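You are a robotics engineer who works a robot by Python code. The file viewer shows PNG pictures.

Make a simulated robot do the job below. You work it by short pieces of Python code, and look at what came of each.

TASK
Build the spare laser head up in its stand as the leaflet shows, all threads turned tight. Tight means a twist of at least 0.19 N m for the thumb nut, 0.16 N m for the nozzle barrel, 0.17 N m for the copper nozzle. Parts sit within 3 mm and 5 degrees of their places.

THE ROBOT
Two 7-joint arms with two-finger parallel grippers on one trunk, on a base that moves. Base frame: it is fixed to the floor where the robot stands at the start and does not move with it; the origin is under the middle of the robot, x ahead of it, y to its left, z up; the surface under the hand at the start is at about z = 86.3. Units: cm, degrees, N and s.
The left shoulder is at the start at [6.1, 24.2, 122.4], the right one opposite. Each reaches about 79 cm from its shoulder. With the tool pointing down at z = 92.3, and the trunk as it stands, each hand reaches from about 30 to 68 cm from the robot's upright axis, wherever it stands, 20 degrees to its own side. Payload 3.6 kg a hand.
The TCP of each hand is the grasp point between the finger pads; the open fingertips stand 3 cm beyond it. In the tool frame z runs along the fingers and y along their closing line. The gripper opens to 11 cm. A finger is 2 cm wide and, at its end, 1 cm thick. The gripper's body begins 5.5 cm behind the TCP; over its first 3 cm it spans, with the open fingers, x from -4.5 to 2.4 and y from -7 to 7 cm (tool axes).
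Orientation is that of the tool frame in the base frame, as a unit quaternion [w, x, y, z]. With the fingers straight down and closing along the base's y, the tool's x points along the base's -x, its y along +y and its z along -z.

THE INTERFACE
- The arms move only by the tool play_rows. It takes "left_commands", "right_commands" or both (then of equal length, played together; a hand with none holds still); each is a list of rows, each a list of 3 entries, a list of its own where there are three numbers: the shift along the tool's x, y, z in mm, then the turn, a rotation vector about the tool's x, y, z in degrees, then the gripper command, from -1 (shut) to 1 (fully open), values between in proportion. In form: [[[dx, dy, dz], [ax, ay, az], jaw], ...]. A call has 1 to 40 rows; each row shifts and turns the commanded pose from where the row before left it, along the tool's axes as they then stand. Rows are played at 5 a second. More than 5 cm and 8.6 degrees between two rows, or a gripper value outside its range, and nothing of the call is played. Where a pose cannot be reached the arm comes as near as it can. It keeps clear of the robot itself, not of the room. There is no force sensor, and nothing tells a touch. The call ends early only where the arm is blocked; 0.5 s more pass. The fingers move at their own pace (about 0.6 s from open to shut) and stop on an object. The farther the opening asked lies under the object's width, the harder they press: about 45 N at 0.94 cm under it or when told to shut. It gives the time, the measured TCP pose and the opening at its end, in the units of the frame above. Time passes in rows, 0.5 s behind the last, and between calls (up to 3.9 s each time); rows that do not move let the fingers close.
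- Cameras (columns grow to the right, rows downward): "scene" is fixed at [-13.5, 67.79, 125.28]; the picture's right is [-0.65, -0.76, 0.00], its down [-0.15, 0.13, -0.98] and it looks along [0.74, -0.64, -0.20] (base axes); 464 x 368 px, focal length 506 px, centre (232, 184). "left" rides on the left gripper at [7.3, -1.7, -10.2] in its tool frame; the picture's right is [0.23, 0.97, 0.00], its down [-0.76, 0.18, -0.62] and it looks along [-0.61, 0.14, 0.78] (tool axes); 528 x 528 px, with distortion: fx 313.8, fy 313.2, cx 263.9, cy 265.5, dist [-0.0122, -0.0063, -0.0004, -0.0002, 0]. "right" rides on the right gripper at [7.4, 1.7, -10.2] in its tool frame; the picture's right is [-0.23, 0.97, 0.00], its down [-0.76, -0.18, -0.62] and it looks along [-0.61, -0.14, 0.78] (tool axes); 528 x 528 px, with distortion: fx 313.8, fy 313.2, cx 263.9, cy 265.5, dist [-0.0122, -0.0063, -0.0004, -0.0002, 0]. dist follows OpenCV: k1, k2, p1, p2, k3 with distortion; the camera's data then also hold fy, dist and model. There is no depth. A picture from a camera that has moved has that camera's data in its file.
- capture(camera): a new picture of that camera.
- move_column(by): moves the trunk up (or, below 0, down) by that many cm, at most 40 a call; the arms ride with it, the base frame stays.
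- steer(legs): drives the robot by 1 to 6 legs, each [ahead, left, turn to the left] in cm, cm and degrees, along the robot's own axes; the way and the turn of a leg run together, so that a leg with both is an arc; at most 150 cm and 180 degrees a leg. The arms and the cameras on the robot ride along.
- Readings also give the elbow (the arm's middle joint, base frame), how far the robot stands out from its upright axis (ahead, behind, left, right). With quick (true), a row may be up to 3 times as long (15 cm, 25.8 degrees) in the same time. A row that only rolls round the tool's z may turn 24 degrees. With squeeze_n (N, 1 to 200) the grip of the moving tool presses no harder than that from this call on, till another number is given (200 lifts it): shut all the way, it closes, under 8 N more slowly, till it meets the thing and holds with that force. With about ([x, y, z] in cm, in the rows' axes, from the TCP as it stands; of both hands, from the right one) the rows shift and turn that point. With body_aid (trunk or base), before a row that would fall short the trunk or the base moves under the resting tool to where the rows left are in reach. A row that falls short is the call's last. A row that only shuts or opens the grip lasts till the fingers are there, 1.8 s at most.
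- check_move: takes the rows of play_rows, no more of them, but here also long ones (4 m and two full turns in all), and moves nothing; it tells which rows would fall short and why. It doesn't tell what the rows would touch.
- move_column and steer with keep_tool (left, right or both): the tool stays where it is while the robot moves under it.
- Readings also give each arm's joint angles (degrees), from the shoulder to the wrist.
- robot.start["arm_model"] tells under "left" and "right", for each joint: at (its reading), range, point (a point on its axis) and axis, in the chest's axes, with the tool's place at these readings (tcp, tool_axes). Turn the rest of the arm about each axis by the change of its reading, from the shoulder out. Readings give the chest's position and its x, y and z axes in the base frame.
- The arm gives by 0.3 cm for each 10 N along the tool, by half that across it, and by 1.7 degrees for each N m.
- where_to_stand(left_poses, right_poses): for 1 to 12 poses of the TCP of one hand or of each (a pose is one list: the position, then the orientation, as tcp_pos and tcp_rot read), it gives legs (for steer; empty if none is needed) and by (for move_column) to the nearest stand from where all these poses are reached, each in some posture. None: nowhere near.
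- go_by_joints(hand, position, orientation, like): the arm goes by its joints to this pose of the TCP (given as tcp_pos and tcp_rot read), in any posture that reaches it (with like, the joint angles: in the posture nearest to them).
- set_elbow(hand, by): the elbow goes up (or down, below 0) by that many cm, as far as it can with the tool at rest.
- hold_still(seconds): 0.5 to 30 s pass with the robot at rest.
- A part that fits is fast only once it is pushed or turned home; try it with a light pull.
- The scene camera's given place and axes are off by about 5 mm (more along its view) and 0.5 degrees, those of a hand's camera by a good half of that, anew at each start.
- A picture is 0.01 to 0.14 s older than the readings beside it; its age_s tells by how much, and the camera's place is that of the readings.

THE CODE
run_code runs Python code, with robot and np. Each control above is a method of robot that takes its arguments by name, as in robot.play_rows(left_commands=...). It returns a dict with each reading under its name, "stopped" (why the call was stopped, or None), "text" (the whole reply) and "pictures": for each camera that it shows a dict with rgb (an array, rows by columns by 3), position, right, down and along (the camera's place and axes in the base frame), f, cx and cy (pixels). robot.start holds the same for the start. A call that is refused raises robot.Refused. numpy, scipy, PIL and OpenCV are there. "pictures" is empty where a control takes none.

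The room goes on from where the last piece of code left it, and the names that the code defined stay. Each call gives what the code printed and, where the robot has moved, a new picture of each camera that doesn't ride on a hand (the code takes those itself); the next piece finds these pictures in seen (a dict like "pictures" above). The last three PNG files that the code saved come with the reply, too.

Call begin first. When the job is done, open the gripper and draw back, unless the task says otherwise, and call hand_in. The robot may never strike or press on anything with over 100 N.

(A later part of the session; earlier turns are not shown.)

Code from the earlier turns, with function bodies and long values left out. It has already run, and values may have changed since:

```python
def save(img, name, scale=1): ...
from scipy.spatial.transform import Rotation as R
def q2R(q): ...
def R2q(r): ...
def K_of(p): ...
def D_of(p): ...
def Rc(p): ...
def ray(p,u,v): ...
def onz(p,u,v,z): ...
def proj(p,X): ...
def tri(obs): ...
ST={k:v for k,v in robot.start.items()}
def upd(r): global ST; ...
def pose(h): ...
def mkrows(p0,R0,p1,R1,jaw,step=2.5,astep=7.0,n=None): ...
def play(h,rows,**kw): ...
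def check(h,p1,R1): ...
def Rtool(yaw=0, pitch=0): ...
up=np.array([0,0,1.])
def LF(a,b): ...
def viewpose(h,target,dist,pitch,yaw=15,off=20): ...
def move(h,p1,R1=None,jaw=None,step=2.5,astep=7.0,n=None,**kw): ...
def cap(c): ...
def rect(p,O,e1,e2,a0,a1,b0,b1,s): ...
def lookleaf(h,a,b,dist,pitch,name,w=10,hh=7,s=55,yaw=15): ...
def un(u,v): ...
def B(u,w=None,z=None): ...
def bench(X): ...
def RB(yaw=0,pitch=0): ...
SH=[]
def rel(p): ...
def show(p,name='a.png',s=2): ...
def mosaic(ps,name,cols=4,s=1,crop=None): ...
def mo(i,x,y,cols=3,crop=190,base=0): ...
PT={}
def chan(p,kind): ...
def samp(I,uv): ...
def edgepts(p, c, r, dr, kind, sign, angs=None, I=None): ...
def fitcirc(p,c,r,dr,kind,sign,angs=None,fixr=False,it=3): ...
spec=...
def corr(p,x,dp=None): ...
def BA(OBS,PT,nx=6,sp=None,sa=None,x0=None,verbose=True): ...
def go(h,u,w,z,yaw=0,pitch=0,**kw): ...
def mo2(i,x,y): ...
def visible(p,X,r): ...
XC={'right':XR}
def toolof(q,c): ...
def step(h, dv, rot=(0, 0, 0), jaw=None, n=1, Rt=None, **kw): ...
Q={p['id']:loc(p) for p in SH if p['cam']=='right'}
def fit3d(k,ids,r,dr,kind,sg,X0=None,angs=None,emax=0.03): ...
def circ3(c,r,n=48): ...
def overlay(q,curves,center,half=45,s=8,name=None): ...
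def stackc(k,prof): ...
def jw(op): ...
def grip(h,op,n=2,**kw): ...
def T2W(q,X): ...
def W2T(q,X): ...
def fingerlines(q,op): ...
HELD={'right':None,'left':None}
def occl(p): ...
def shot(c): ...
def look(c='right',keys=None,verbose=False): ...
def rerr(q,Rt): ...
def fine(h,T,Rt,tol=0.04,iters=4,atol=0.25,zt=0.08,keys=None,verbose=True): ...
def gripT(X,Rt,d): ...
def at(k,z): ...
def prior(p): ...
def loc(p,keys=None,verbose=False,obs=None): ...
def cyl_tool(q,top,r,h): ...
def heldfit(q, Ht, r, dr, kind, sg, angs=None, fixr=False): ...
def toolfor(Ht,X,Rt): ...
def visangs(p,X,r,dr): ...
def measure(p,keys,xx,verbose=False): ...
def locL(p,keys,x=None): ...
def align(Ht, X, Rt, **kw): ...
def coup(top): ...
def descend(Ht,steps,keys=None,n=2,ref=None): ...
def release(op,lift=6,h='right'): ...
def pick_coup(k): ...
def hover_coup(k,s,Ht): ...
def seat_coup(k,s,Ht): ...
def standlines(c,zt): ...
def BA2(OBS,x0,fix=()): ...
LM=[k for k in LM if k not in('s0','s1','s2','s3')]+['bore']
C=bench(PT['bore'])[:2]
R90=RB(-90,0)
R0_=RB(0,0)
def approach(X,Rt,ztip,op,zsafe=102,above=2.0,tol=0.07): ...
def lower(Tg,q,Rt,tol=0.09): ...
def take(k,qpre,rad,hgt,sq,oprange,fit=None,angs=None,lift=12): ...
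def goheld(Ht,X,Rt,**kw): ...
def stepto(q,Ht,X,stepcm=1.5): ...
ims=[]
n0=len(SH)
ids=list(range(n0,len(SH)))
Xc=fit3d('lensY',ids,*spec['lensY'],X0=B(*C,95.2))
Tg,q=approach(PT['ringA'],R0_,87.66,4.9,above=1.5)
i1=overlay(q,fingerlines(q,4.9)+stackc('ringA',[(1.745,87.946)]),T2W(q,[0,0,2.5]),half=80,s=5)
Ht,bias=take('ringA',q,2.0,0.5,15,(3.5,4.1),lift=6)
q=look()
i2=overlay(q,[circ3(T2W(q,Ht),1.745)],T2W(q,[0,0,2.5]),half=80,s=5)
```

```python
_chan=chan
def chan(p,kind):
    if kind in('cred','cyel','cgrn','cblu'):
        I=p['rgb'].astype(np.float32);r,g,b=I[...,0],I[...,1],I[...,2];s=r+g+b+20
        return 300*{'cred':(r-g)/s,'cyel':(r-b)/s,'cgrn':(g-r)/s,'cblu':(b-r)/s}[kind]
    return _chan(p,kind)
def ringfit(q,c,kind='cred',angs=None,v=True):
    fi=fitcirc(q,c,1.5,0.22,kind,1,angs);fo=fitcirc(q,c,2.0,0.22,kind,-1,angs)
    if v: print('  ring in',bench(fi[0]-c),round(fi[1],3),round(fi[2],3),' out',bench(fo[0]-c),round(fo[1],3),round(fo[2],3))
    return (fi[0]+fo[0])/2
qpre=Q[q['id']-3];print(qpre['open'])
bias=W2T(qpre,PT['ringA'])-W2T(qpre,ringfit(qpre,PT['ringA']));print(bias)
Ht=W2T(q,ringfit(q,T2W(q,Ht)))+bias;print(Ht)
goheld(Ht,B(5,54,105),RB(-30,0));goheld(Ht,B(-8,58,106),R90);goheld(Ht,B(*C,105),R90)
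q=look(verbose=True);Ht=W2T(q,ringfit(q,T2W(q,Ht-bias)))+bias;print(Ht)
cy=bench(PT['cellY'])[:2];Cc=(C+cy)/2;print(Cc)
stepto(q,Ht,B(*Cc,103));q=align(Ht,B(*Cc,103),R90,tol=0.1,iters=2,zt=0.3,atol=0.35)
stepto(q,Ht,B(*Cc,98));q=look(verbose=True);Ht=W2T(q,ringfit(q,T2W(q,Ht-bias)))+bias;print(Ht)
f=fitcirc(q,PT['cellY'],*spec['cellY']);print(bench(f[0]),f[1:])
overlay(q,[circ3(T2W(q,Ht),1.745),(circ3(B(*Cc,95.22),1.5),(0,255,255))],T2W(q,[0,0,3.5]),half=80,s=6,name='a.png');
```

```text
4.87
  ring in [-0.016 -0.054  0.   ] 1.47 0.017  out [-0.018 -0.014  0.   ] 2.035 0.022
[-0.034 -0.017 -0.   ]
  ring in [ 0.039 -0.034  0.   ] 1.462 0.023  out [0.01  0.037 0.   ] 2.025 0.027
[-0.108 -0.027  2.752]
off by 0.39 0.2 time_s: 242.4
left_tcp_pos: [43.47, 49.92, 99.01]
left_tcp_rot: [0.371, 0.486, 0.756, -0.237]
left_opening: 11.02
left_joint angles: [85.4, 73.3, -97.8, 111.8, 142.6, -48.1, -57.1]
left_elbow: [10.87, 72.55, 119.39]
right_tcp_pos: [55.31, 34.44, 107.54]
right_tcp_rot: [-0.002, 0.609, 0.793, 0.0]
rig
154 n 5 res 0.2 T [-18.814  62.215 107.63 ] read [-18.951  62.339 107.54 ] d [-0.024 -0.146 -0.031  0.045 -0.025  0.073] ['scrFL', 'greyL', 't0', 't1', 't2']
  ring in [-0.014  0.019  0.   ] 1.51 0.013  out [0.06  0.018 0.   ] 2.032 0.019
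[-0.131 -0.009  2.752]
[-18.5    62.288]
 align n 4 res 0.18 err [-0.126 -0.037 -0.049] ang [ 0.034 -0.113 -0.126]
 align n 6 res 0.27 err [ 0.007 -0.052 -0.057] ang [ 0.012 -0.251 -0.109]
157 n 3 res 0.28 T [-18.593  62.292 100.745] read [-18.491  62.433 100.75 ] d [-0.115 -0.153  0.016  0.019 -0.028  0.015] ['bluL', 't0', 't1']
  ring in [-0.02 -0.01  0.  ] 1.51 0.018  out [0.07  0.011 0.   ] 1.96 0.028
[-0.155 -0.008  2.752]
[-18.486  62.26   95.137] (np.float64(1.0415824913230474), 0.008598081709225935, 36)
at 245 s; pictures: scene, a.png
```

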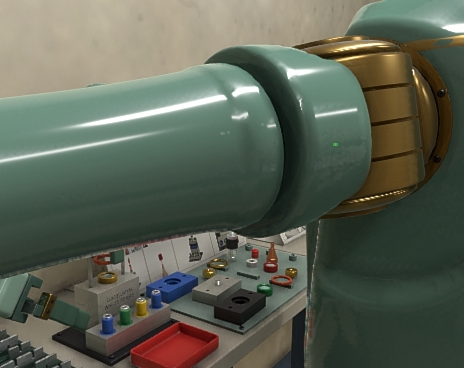

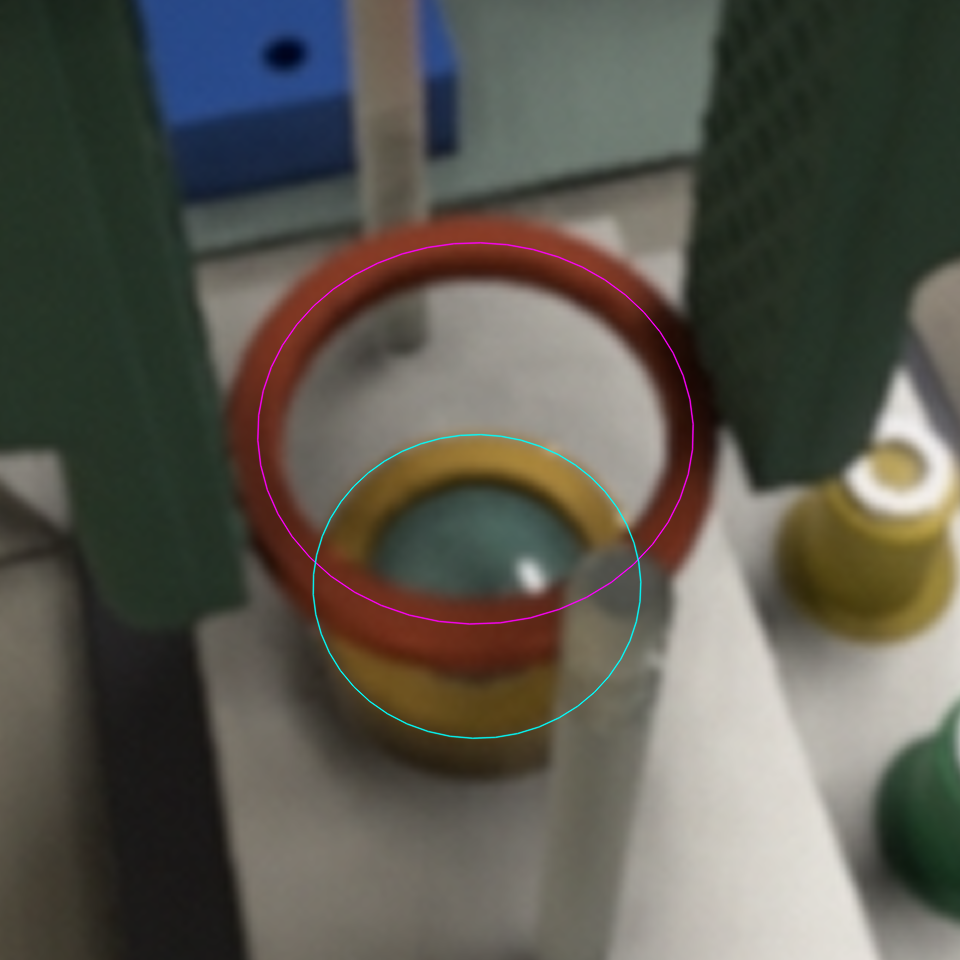

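```python
Ht=np.array([-0.10,0.0,2.752]);HELD['right']=None;LM.append('cellY')
stepto(q,Ht,B(*Cc,95.75));q=align(Ht,B(*Cc,95.75),R90,atol=0.5,tol=0.04);print(q['used'])
i1=overlay(q,[circ3(T2W(q,Ht),1.745),(circ3(B(*Cc,95.22),1.5),(0,255,255))],T2W(q,[0,0,3]),half=65,s=6)
q=descend(Ht,[0.3,0.3,0.3],ref=R90)
i2=overlay(q,[circ3(T2W(q,Ht),1.745),(circ3(B(*Cc,95.22),1.5),(0,255,255))],T2W(q,[0,0,3]),half=65,s=6)
save(np.hstack([i1,i2]),'a.png')
overlay(corr(shot('left'),XC['left']),[],PT['bore']+up,half=39,s=10,name='b.png');
```

```text
align n 4 res 0.24 err [-0.013  0.03   0.054] ang [-0.007 -0.136 -0.052]
['bluL', 't0', 't1', 'cellY']
 down 0.3 pos [-18.465  62.269  95.427] lag 0.03 n 3 ang [-0.031 -0.23  -0.12 ]
 down 0.6 pos [-18.444  62.256  95.096] lag -0.0 n 3 ang [-0.033 -0.224 -0.162]
 down 0.9 pos [-18.491  62.328  94.839] lag 0.04 n 3 ang [-0.034 -0.19  -0.141]
at 248 s; pictures: scene, a.png, b.png
```

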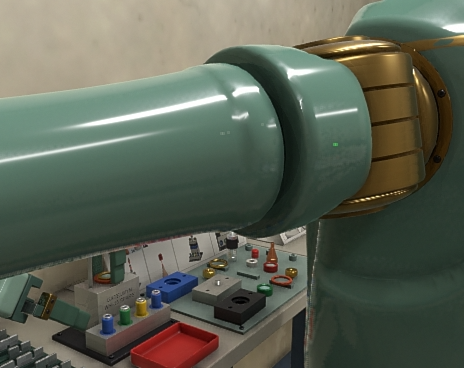

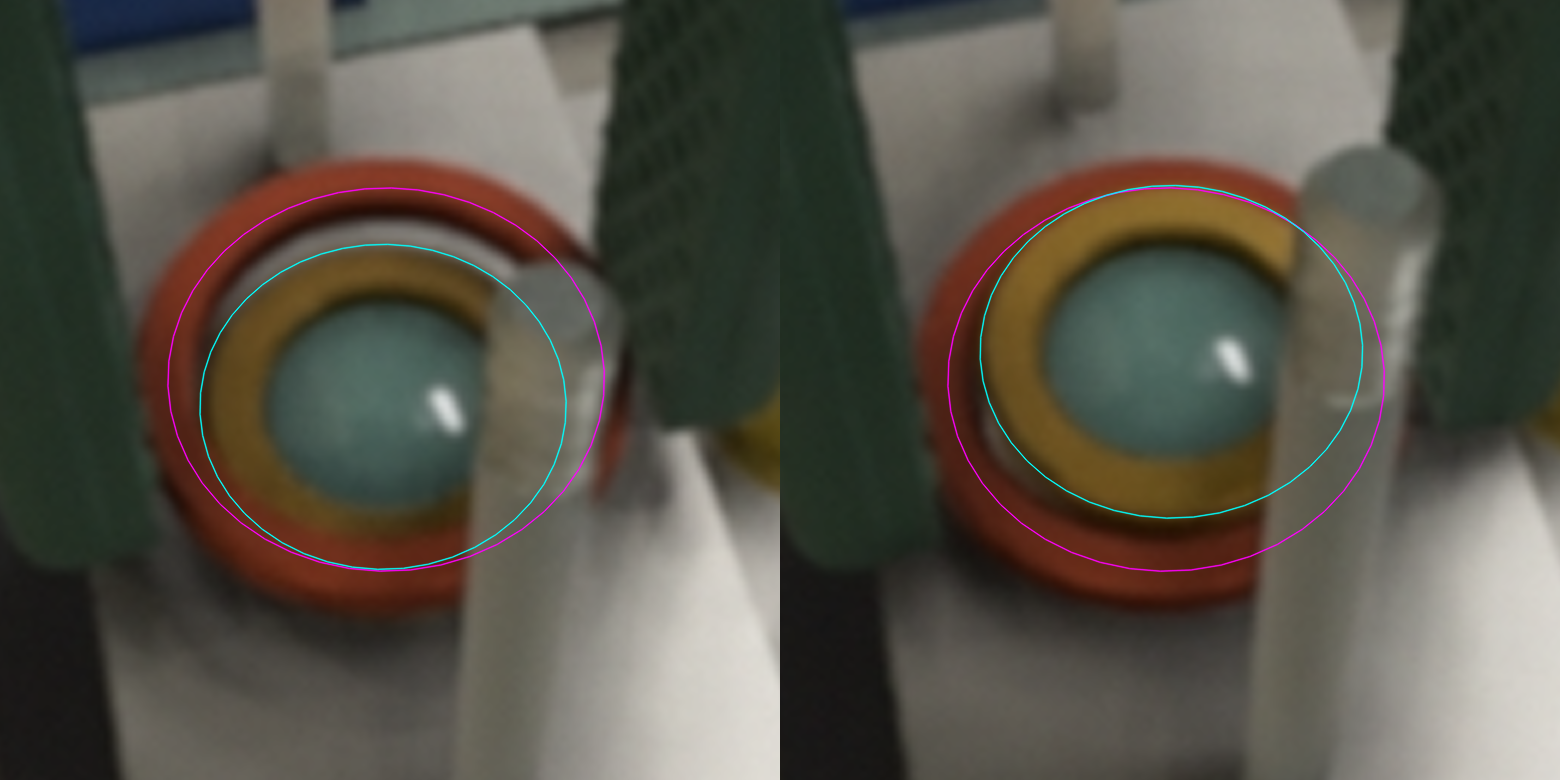

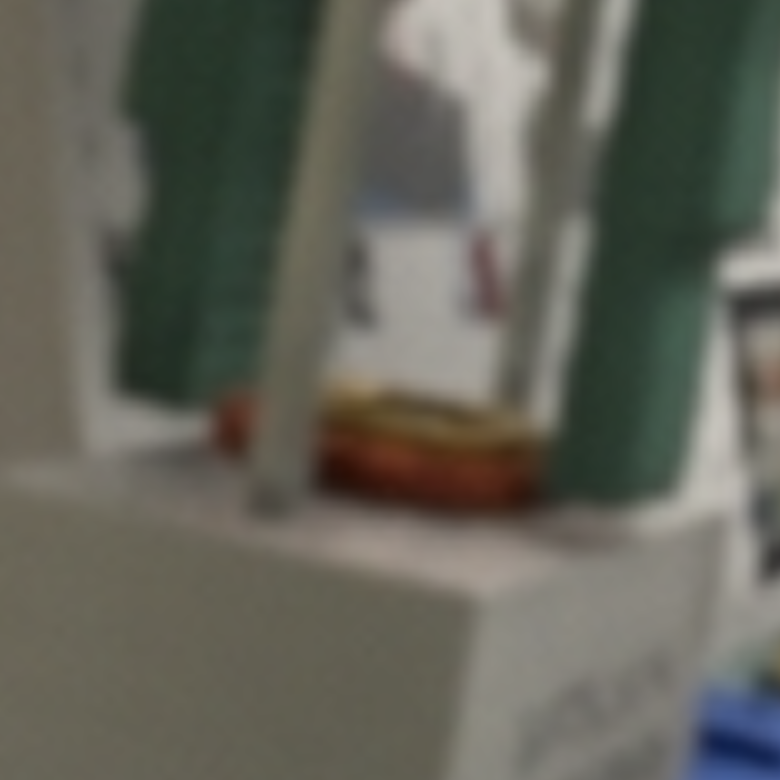

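```python
q=descend(Ht,[0.25,0.2],ref=R90)
step('right',(0,0,0.1),Rt=q['TR'])
release(4.7,lift=11.5)
n0=len(SH)
go('right',-17,60,108.5,-60,0,jaw=1);look()
for v in [(-17,54,106,0,15)]:
    go('right',*v); q=look(verbose=True)
ids=list(range(n0,len(SH)))
Xr=fit3d('ringA',ids,*spec['ringA'],X0=B(*C,94.52));fit3d('cellY',ids,*spec['lensY'])
ims=[overlay(Q[i],[],B(*C,95),half=50,s=6) for i in ids]+[overlay(corr(shot('left'),XC['left']),[],PT['bore']+up,half=30,s=10)]
save(np.hstack(ims),'a.png')
```

```text
down 0.25 pos [-18.46   62.283  94.702] lag 0.11 n 3 ang [ 0.052 -0.174 -0.203]
 down 0.45 pos [-18.464  62.28   94.657] lag 0.26 n 3 ang [ 0.295 -0.128  0.183]
opening 4.7
168 n 13 res 0.57 T [-16.87   53.977 105.932] read [-16.929  53.929 105.96 ] d [ 0.117  0.064  0.107  0.005  0.007 -0.006] ['brass', 'greyL', 'greyR', 'blkL', 'bluL', 'bluR', 'nut1', 't0', 't1', 't2', 't3', 'scrBL', 'cellY']
ringA [-18.454  62.357  94.755] r 1.792 n 2 err 0.001
cellY [-18.49   62.329  95.142] r 1.011 n 2 err 0.011
at 256 s; pictures: scene, a.png
```

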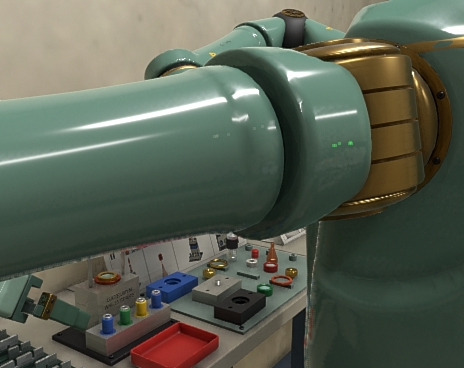

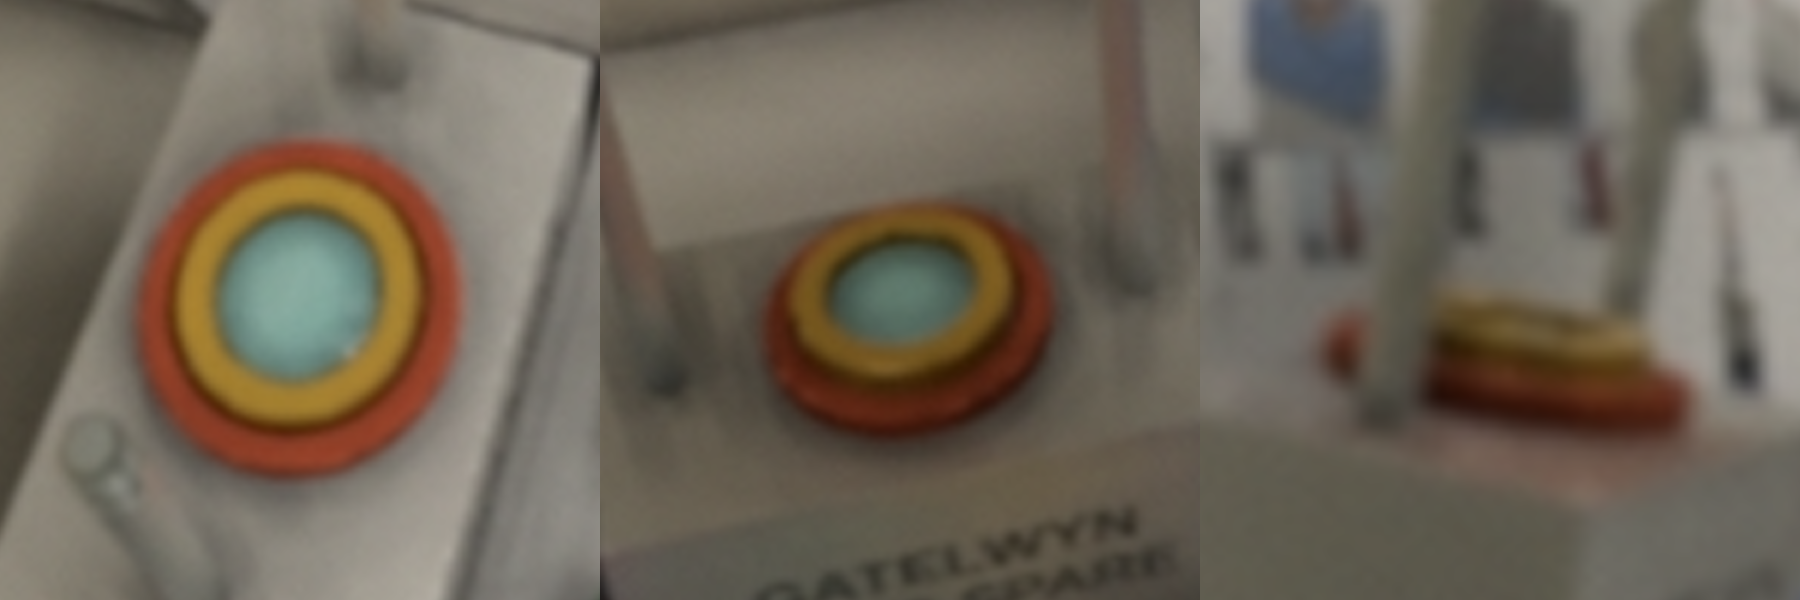

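```python
SY=0.2
def blockpose(kL,kR):
    a,b=bench(PT[kL]),bench(PT[kR]);return (PT[kL]+PT[kR])/2,np.degrees(np.arctan2(b[1]-a[1],b[0]-a[0]))
def holes_tool(q,HL,HR,kind):
    return heldfit(q,HL,0.31,0.25,kind,1),heldfit(q,HR,0.31,0.25,kind,1)
def boxlines(c,yaw,z0,z1,a=4.3,b=2.6):
    Rz=R.from_euler('z',yaw,degrees=True);out=[]
    for z in(z0,z1): out.append(np.array([B(np.r_[c[:2],z]+Rz.apply([s*a,t*b,0])) for s,t in[(-1,-1),(1,-1),(1,1),(-1,1),(-1,-1)]]))
    return out
cB,yB=blockpose('bluL','bluR');print(bench(cB),yB)
Rb=RB(yB,0)
go('right',-5,56,106,0,0)
Tg,q=approach(cB,Rb,87.4,9.8,zsafe=105,above=2.2)
q=lower(Tg,q,Rb);print(q['used'],ST['right_joint angles'])
overlay(q,fingerlines(q,9.8)+boxlines(bench(cB),yB,86.72,88.92),T2W(q,[0,0,2]),half=150,s=3,name='a.png');
```

```text
[-2.962 62.461 88.917] 0.2240790290410883
 fine n 6 res 0.67 err [ 0.062  0.086 -0.041] ang [-0.241  0.216 -0.158]
 fine n 6 res 0.8 err [-0.019  0.024  0.003] ang [-0.238  0.229 -0.13 ]
 fine n 6 res 1.72 err [-0.021  0.045  0.044] ang [-0.243  0.097 -0.182]
['brass', 'greyL', 'greyR', 'bluL', 'bluR', 'nut1'] [98.5, 21.6, -115.8, 86.4, -108.5, 76.9, -137.8]
at 262 s; pictures: scene, a.png
```

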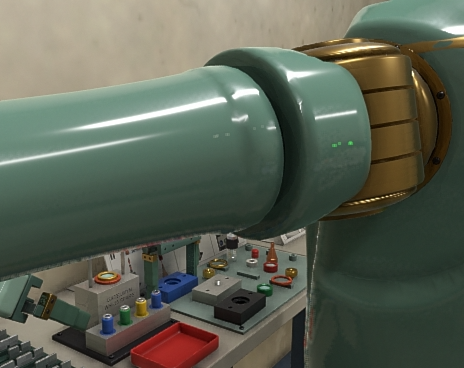

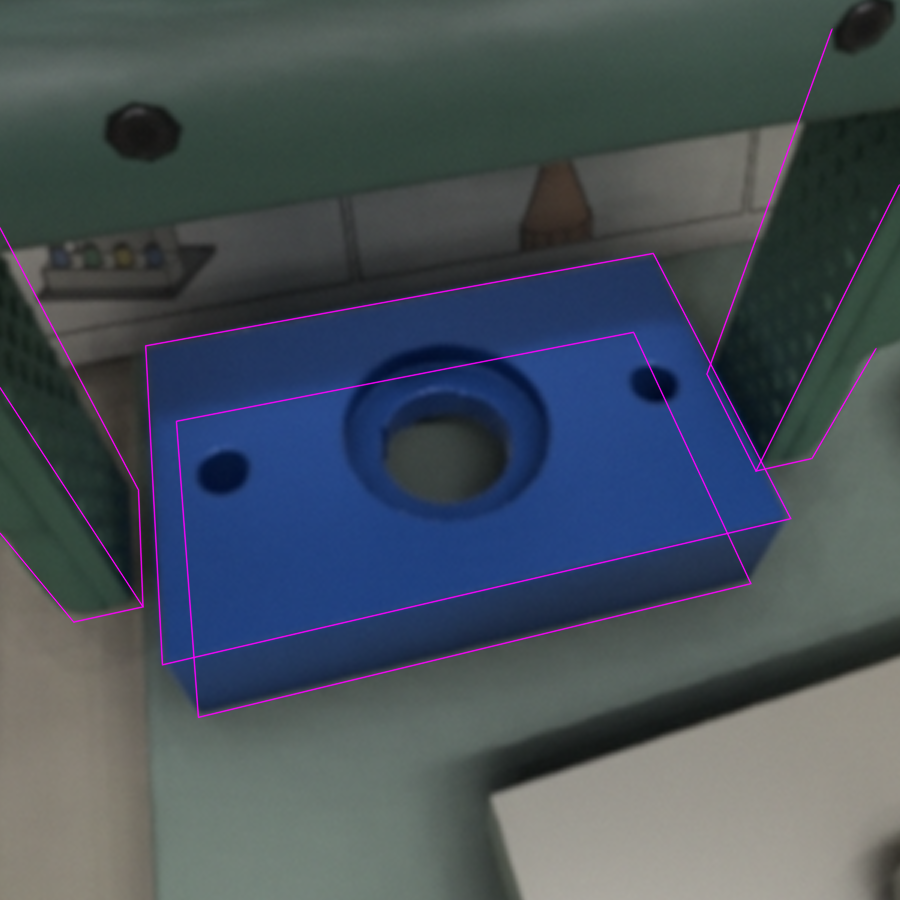

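```python
SP=6.596
def blockfit(q,HL,HR,kind):
    rays=[]
    for H in(HL,HR):
        f=fitcirc(q,T2W(q,H),0.31,0.25,kind,1);cam=W2T(q,q['position']);d=W2T(q,f[0])-cam;rays.append(d/d[2]);rr=f[1]
    t=SP/np.linalg.norm(rays[0]-rays[1]);a,b=cam+rays[0]*t,cam+rays[1]*t
    print('  holes',a,b,'r',round(rr,3));return a,b
def blockR(a,b,yaw):
    # tool rotation that lays the hole line at the given bench yaw
    d=b-a;ang=np.degrees(np.arctan2(d[0],-d[1]))
    Rt=RB(yaw,0);v=bench(Rt.apply(d));return RB(yaw+(yaw-np.degrees(np.arctan2(v[1],v[0]))),0)
def take_block(kL,kR,q,kind):
    HL,HR=W2T(q,PT[kL]),W2T(q,PT[kR]);print(HL,HR);HL,HR=blockfit(q,HL,HR,kind)
    LM.remove(kL);LM.remove(kR)
    op=grip('right',0,n=3,squeeze_n=35);print('grip',op);assert 8.2<op<8.8
    z=HL[2];HELD['right']=np.array([[x,y,zz] for x in(-2.8,2.8) for y in(-4.4,4.4) for zz in(z-1,z+2.3)])
    q=look();HL,HR=blockfit(q,HL,HR,kind)
    step('right',(0,0,2),n=4,Rt=q['TR']);step('right',(0,-3,15),n=7,Rt=q['TR'])
    q=look();return blockfit(q,HL,HR,kind)
def hover_block(HL,HR,kind):
    Hc=(HL+HR)/2;Rk=blockR(HL,HR,SY)
    goheld(Hc,B(C[0],C[1]-2,107.5),Rk);goheld(Hc,B(*C,106.5),Rk)
    q=look(verbose=True);HL,HR=blockfit(q,HL,HR,kind);Hc=(HL+HR)/2;Rk=blockR(HL,HR,SY)
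    q=align(Hc,B(*C,106.5),Rk,tol=0.1,atol=0.22,zt=0.3,iters=3)
    stepto(q,Hc,B(*C,104.35));q=align(Hc,B(*C,104.35),Rk,tol=0.035,atol=0.3,iters=5);print(q['used'])
    print('holes at',bench(T2W(q,HL)),bench(T2W(q,HR)))
    return q,HL,HR,Hc,Rk
HL,HR=take_block('bluL','bluR',q,'b')
LM.remove('cellY')
q,HL,HR,Hc,Rk=hover_block(HL,HR,'b')
show(q,'a.png');overlay(corr(shot('left'),XC['left']),[],B(*C,101),half=60,s=7,name='b.png');
```

```text
[-0.032  3.325  1.427] [-0.053 -3.27   1.451]
  holes [-0.047  3.331  1.449] [-0.061 -3.265  1.449] r 0.352
grip 8.53
  holes [0.034 3.32  1.393] [-0.    -3.276  1.393] r 0.355
  holes [0.034 3.32  1.391] [ 0.001 -3.275  1.391] r 0.352
off by 0.33 0.2 time_s: 268.4
left_tcp_pos: [43.48, 49.94, 99.0]
left_tcp_rot: [0.371, 0.486, 0.756, -0.237]
left_opening: 11.02
left_joint angles: [85.5, 73.4, -97.7, 112.0, 142.6, -48.2, -56.8]
left_elbow: [11.06, 72.48, 119.33]
right_tcp_pos: [53.57, 33.37, 109.19]
right_tcp_rot: [0.001, -0.131, 0.991, 0.001]
ri
175 n 5 res 0.25 T [-18.624  62.297 107.68 ] read [-18.538  62.218 107.64 ] d [-0.139 -0.047 -0.014  0.018 -0.044  0.035] ['greyL', 'nut1', 't0', 't1', 't3']
  holes [0.036 3.319 1.387] [ 0.003 -3.277  1.387] r 0.353
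 align n 5 res 0.21 err [0.126 0.02  0.217] ang [0.127 0.039 0.094]
 align n 6 res 0.26 err [-0.03   0.065 -0.049] ang [0.199 0.238 0.161]
 align n 6 res 0.23 err [-0.001 -0.048 -0.015] ang [-0.099 -0.231  0.105]
 align n 5 res 0.43 err [-0.007 -0.011 -0.01 ] ang [-0.126 -0.247  0.103]
 align n 5 res 0.13 err [-0.01   0.073 -0.005] ang [0.113 0.148 0.101]
 align n 5 res 0.21 err [ 0.016 -0.044  0.016] ang [0.091 0.118 0.086]
 align n 5 res 0.39 err [ 0.062  0.022 -0.059] ang [0.109 0.103 0.079]
 align n 4 res 0.3 err [ 0.053  0.054 -0.054] ang [0.113 0.102 0.081]
 align n 5 res 0.23 err [-0.02  -0.061  0.086] ang [0.096 0.117 0.072]
 align n 5 res 0.32 err [ 0.019 -0.006  0.027] ang [0.086 0.157 0.082]
['greyL', 't0', 't1', 't2', 't3']
holes at [-21.839  62.29  104.328] [-15.243  62.322 104.318]
at 273 s; pictures: scene, a.png, b.png
```

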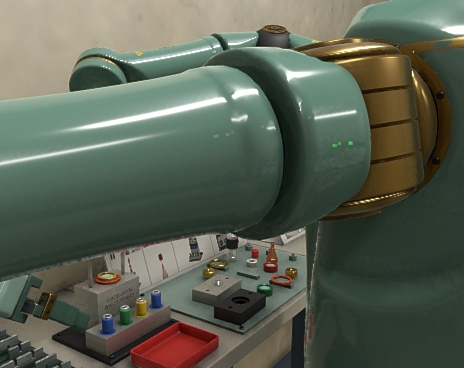

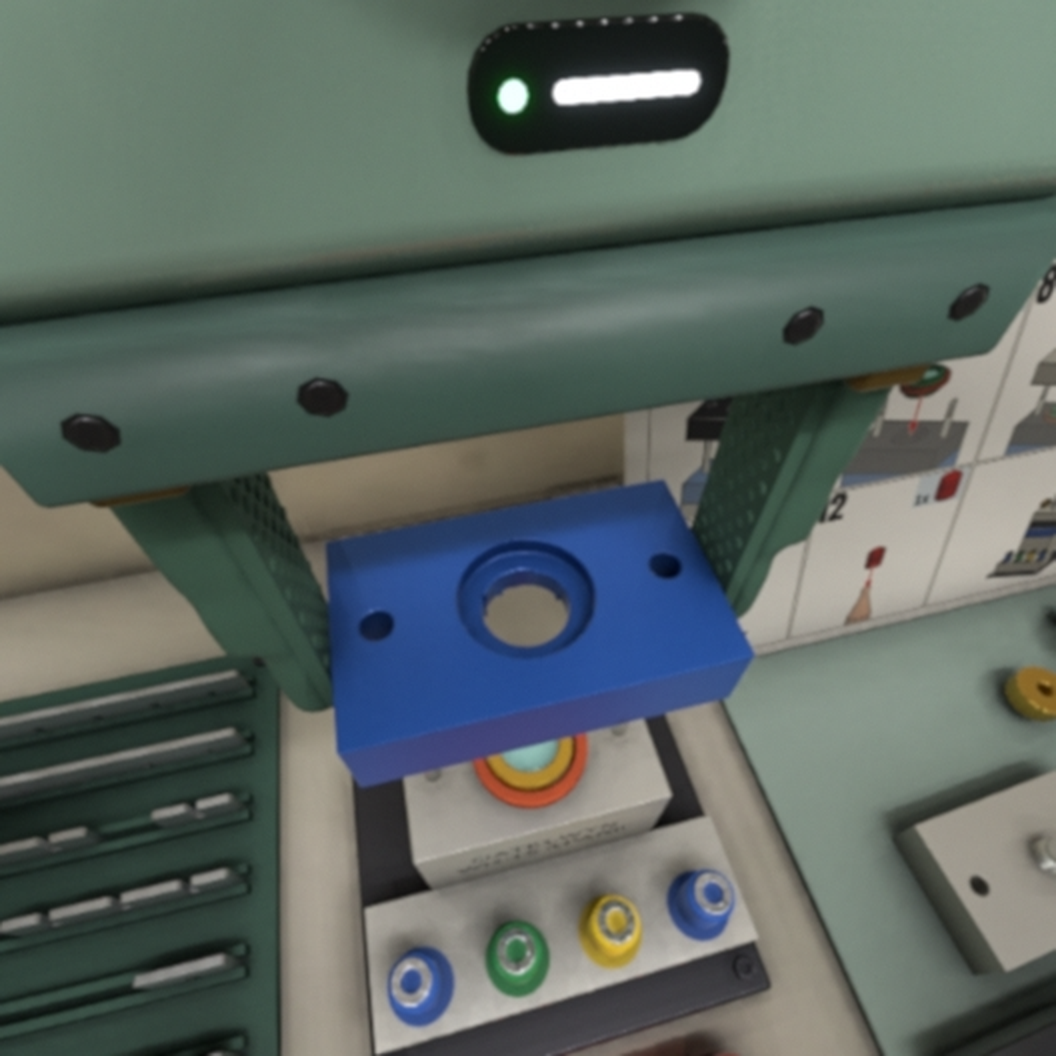

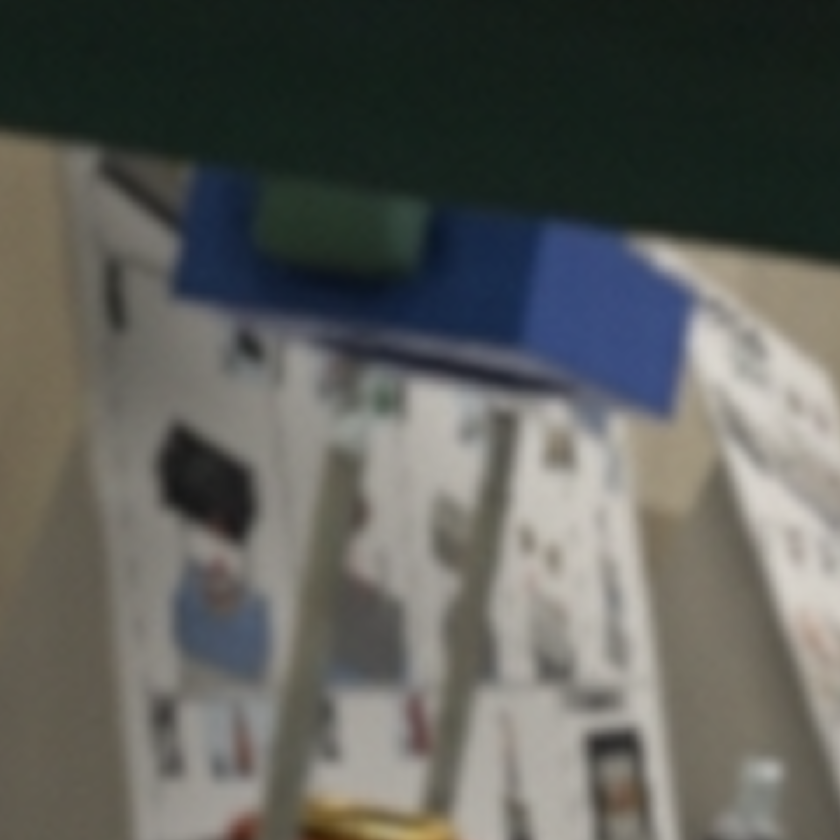

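```python
def slide(Ht,zend,first,ref,maxlag=0.3,big=1.0,target=None,keys=None):
    q=look('right',keys);P0=bench(T2W(q,Ht));zc=P0[2];i=0
    while zc>zend+0.01:
        d=min(first[i] if i<len(first) else big,zc-zend);i+=1
        step('right',(0,0,-d),n=2,Rt=q['TR']);zc-=d
        q=look('right',keys);P_=bench(T2W(q,Ht));lag=P_[2]-zc
        print(' cmd',round(zc,2),'pos',P_,'lag',round(lag,2),'n',q['n'],'ang',rerr(q,ref))
        if lag>maxlag: print('HANGS');break
    return q,zc
q,zc=slide(Hc,101.3,[0.3,0.3,0.4,0.6],Rk)
blockfit(q,HL,HR,'b')
overlay(q,[],T2W(q,Hc),half=150,s=3,name='a.png');overlay(corr(shot('left'),XC['left']),[],B(*C,99),half=60,s=7,name='b.png');
```

```text
cmd 104.02 pos [-18.532  62.253 104.088] lag 0.07 n 5 ang [0.025 0.153 0.093]
 cmd 103.72 pos [-18.486  62.289 103.737] lag 0.01 n 5 ang [0.067 0.118 0.112]
 cmd 103.32 pos [-18.532  62.262 103.376] lag 0.05 n 5 ang [0.075 0.123 0.091]
 cmd 102.72 pos [-18.53   62.297 102.812] lag 0.09 n 5 ang [0.093 0.105 0.074]
 cmd 101.72 pos [-18.48   62.337 101.816] lag 0.09 n 5 ang [0.09  0.133 0.073]
 cmd 101.3 pos [-18.458  62.283 101.384] lag 0.08 n 4 ang [0.202 0.161 0.105]
  holes [-0.265  3.228  1.834] [-0.16  -3.368  1.834] r 0.379
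at 278 s; pictures: scene, a.png, b.png
```

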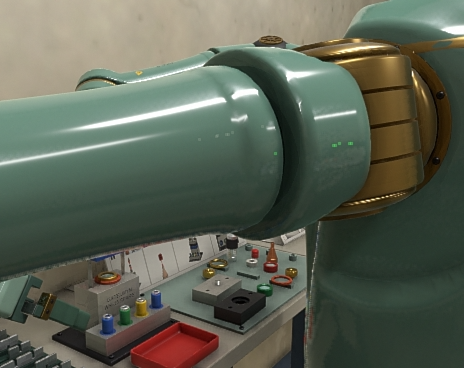

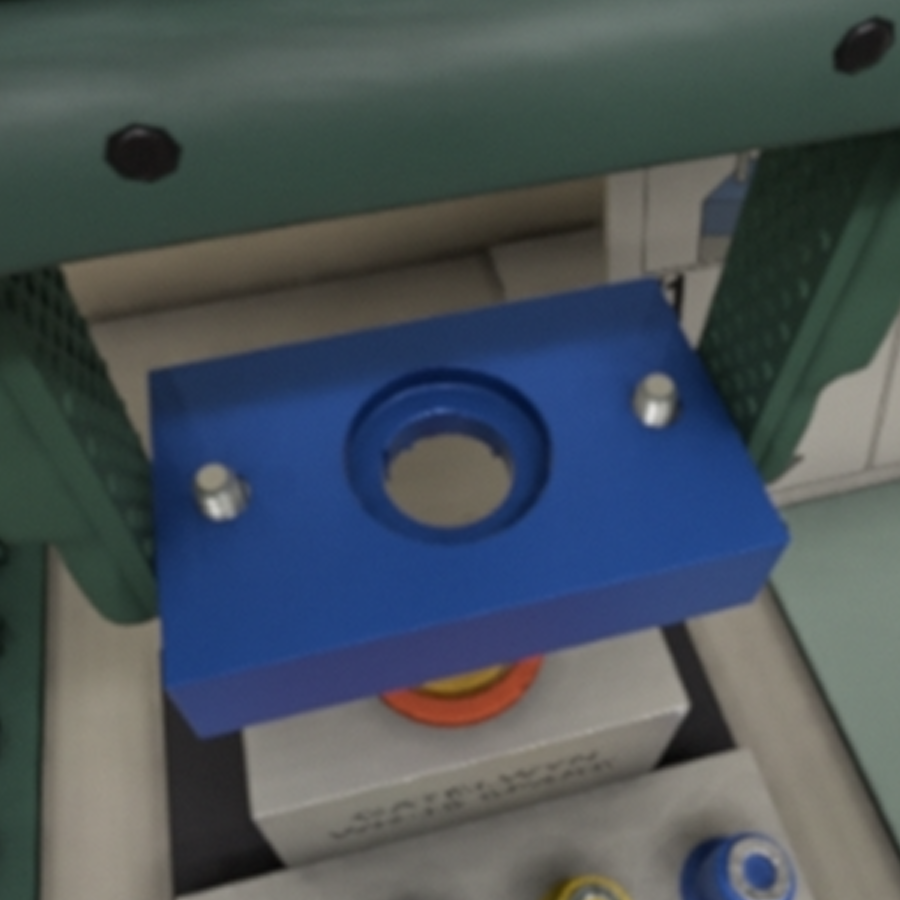

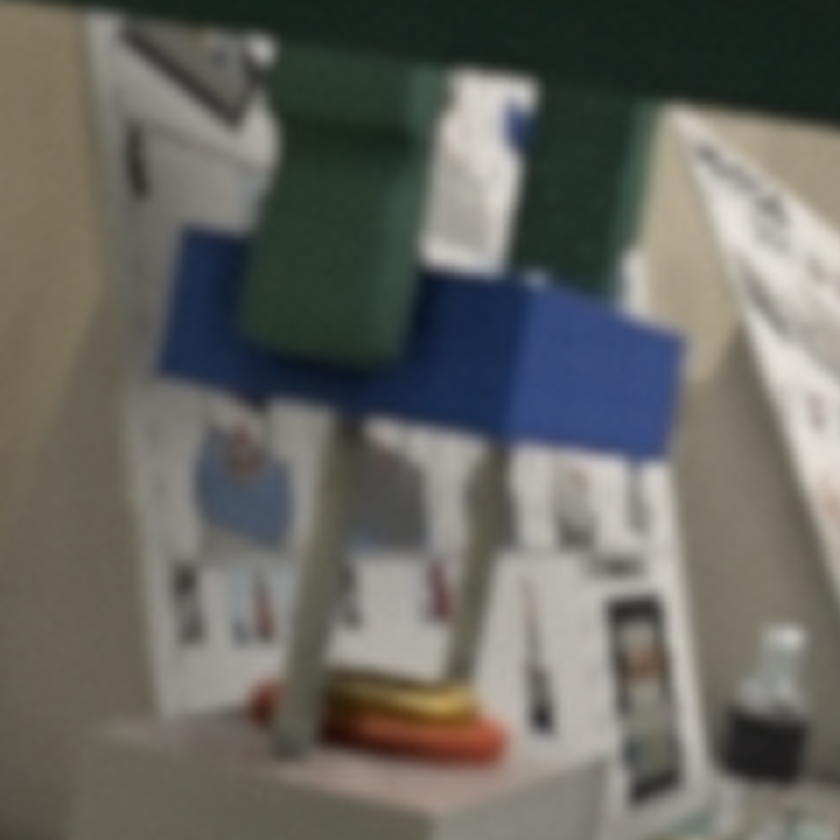

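```python
q,zc=slide(Hc,96.1,[1.2,1.2,1.2,0.5,0.4,0.4,0.3],Rk,maxlag=0.35,big=0.3)
overlay(q,[],T2W(q,Hc),half=150,s=3,name='a.png');overlay(corr(shot('left'),XC['left']),[],B(*C,96),half=60,s=7,name='b.png');
```

```text
cmd 100.18 pos [-18.467  62.308 100.153] lag -0.03 n 4 ang [0.118 0.153 0.1  ]
 cmd 98.98 pos [-18.477  62.295  98.949] lag -0.03 n 4 ang [0.079 0.125 0.064]
 cmd 97.78 pos [-18.463  62.256  97.701] lag -0.08 n 4 ang [0.121 0.137 0.109]
 cmd 97.28 pos [-18.47   62.32   97.195] lag -0.08 n 4 ang [0.045 0.092 0.096]
 cmd 96.88 pos [-18.467  62.25   96.867] lag -0.01 n 4 ang [0.123 0.139 0.106]
 cmd 96.48 pos [-18.456  62.288  96.553] lag 0.07 n 4 ang [0.169 0.089 0.108]
 cmd 96.18 pos [-18.464  62.281  96.544] lag 0.36 n 4 ang [ 0.101 -0.096  0.062]
HANGS
at 283 s; pictures: scene, a.png, b.png
```

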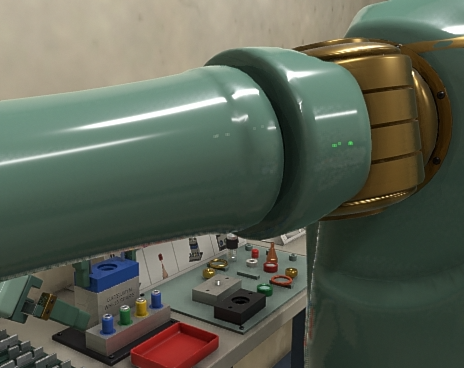

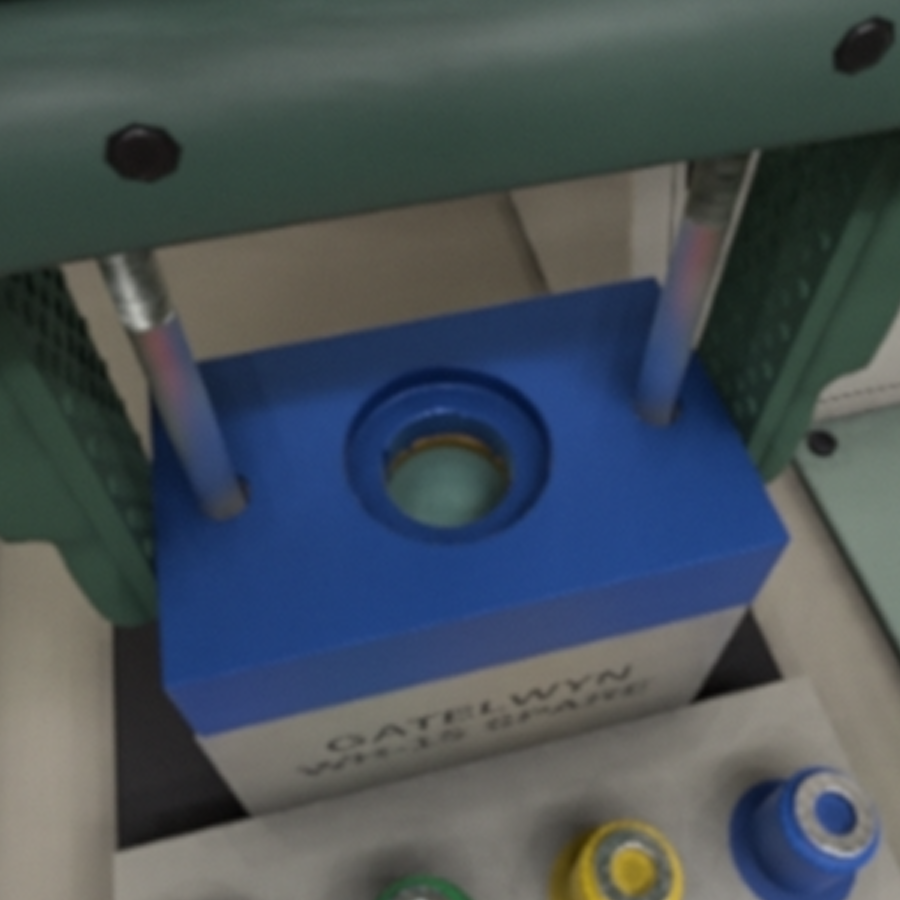

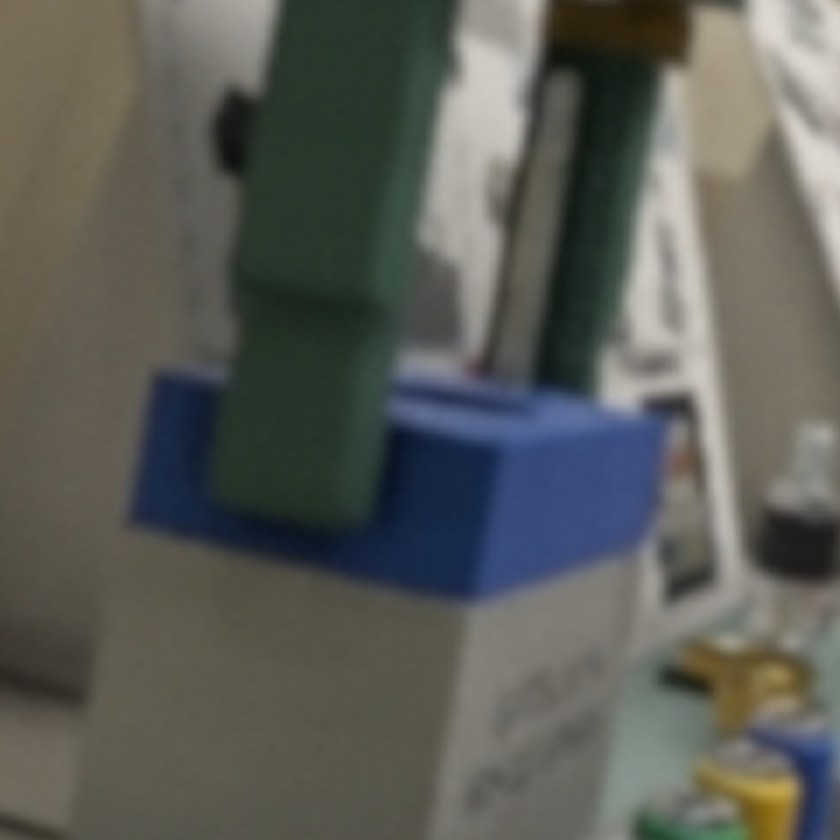

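```python
step('right',(0,0,0.3),Rt=q['TR'])
release(9.8,lift=10)
def survey(views=[(-19,58,108.5,0,0),(-17,54,107,10,15),(-20,58,108.5,-45,0)]):
    n0=len(SH)
    for v in views:
        go('right',*v); q=look()
    return list(range(n0,len(SH)))
ids=survey()
Xs=fit3d('seat',ids,1.54,0.22,'b',1,X0=B(*C,96.5),emax=0.05)
Xs2=fit3d('seat',ids,0.97,0.22,'r',-1,X0=B(*C,96.0),emax=0.05)
ims=[overlay(Q[i],[circ3(B(*bench(Xs)[:2],96.5),1.54)],B(*C,96.5),half=50,s=5) for i in ids]
save(np.hstack(ims),'b.png')
go('right',0,54,108,-70,0)
Tg,q=approach(PT['lensR'],R90,87.42,4.0,zsafe=104)
q=lower(Tg,q,R90);print(q['used'],ST['right_joint angles'])
overlay(q,fingerlines(q,4.0)+stackc('lensR',[(1.5,88.1),(1.5,86.7)]),T2W(q,[0,0,2.5]),half=90,s=4,name='a.png');
```

```text
opening 9.85
seat [-18.466  62.266  96.505] r 1.536 n 3 err 0.008
seat [-18.412  62.45   95.298] r 0.858 n 2 err 0.014
 fine n 5 res 0.7 err [-0.016  0.207  0.096] ang [-0.263  0.071  0.009]
 fine n 5 res 0.48 err [ 0.093  0.005 -0.029] ang [-0.105  0.016  0.052]
 fine n 5 res 0.49 err [0.012 0.001 0.005] ang [-0.133  0.026  0.009]
 fine n 3 res 0.14 err [-0.015 -0.022  0.027] ang [-0.199 -0.009 -0.081]
['ringB', 'lensR', 'nut2'] [98.2, 61.5, -116.3, 112.4, -121.7, 78.9, -59.7]
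at 299 s; pictures: scene, b.png, a.png
```

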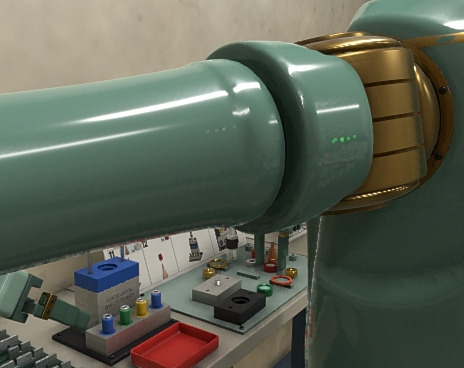

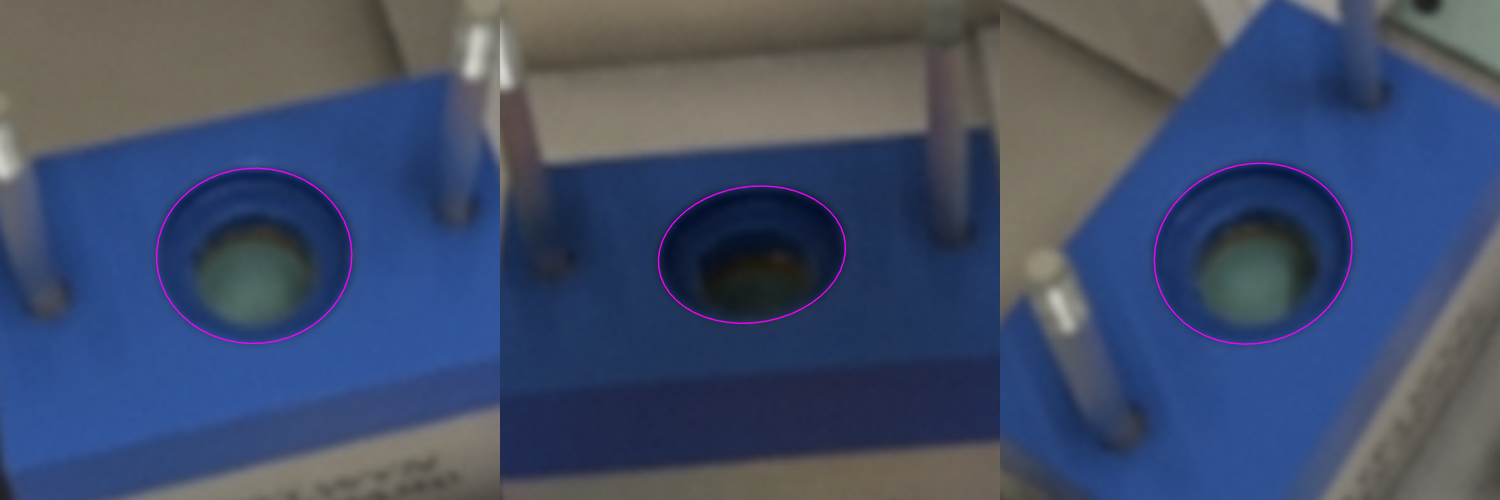

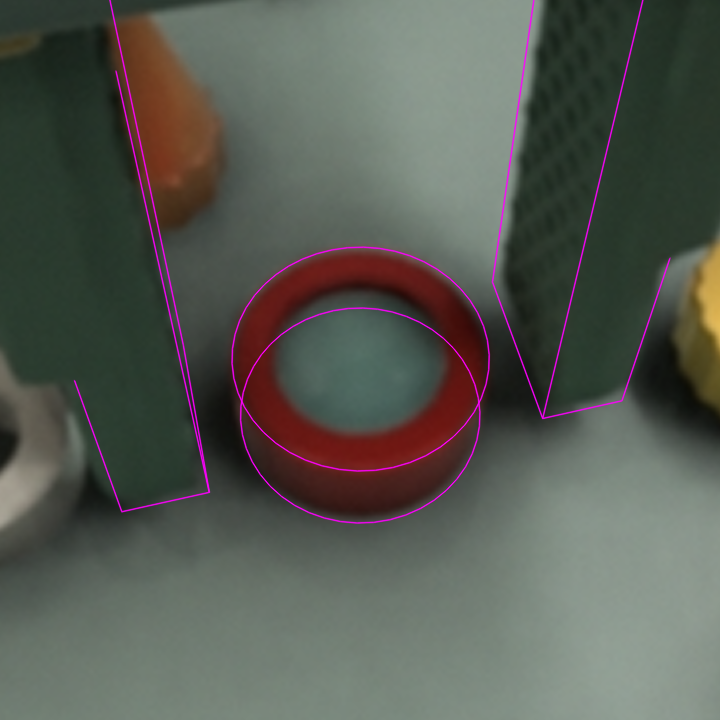

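```python
def hover_cell(k,Ht,bias,seat,zt):
    c=bench(PT[seat])[:2]
    goheld(Ht,B(0,54,106),R90);goheld(Ht,B(*c,106),R90)
    q=look(verbose=True);heldfit(q,Ht-bias,*spec[k])
    stepto(q,Ht,B(*c,104));q=align(Ht,B(*c,104),R90,tol=0.1,iters=2,zt=0.3,atol=0.3)
    stepto(q,Ht,B(*c,zt+3.5));q=look(verbose=True)
    stepto(q,Ht,B(*c,zt+1.6));q=align(Ht,B(*c,zt+1.6),R90,atol=0.5,tol=0.04,iters=5);print(q['used'])
    ref=T2W(q,Ht)
    i1=overlay(q,[circ3(ref,1.01),circ3(ref-1.31*up,1.5),(circ3(PT[seat],1.535),(0,255,255))],T2W(q,[0,0,3]),half=65,s=6)
    i2=overlay(corr(shot('left'),XC['left']),[],PT[seat]+up,half=39,s=10)
    save(np.hstack([i1,i2]),'a.png');return q
PT['seat1']=Xs;spec['seat1']=(1.536,.22,'b',1);LM.append('seat1')
Ht,bias=take('lensR',q,1.6,1.6,25,(2.7,3.1))
q=hover_cell('lensR',Ht,bias,'seat1',96.5)
```

```text
grip 2.89 bias [-0.006 -0.007  0.   ]
  held shift [-0.051  0.048  0.   ] r 1.0 e 0.005 48
  held shift [ 0.084 -0.125  0.   ] r 1.136 e 0.063 46
Ht [-0.019 -0.091  2.373] open 0.0
213 n 7 res 0.26 T [-18.571  62.293 108.484] read [-18.49  62.36 108.35] d [ 0.003 -0.101  0.027 -0.076  0.045  0.02 ] ['blkL', 't0', 't1', 't2', 't3', 'scrBL', 'seat1']
  held shift [ 0.074 -0.023  0.   ] r 0.997 e 0.143 45
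 align n 7 res 0.25 err [-0.035 -0.028 -0.053] ang [-0.089 -0.294  0.16 ]
215 n 4 res 0.17 T [-18.444  62.28  102.316] read [-18.432  62.345 102.25 ] d [-0.162 -0.059  0.021  0.044  0.011 -0.053] ['blkL', 't0', 't1', 't2']
 align n 5 res 0.33 err [ 0.004 -0.03  -0.013] ang [-0.07  -0.265  0.227]
['blkL', 't0', 't1', 't2', 'scrBL']
at 310 s; pictures: scene, a.png
```

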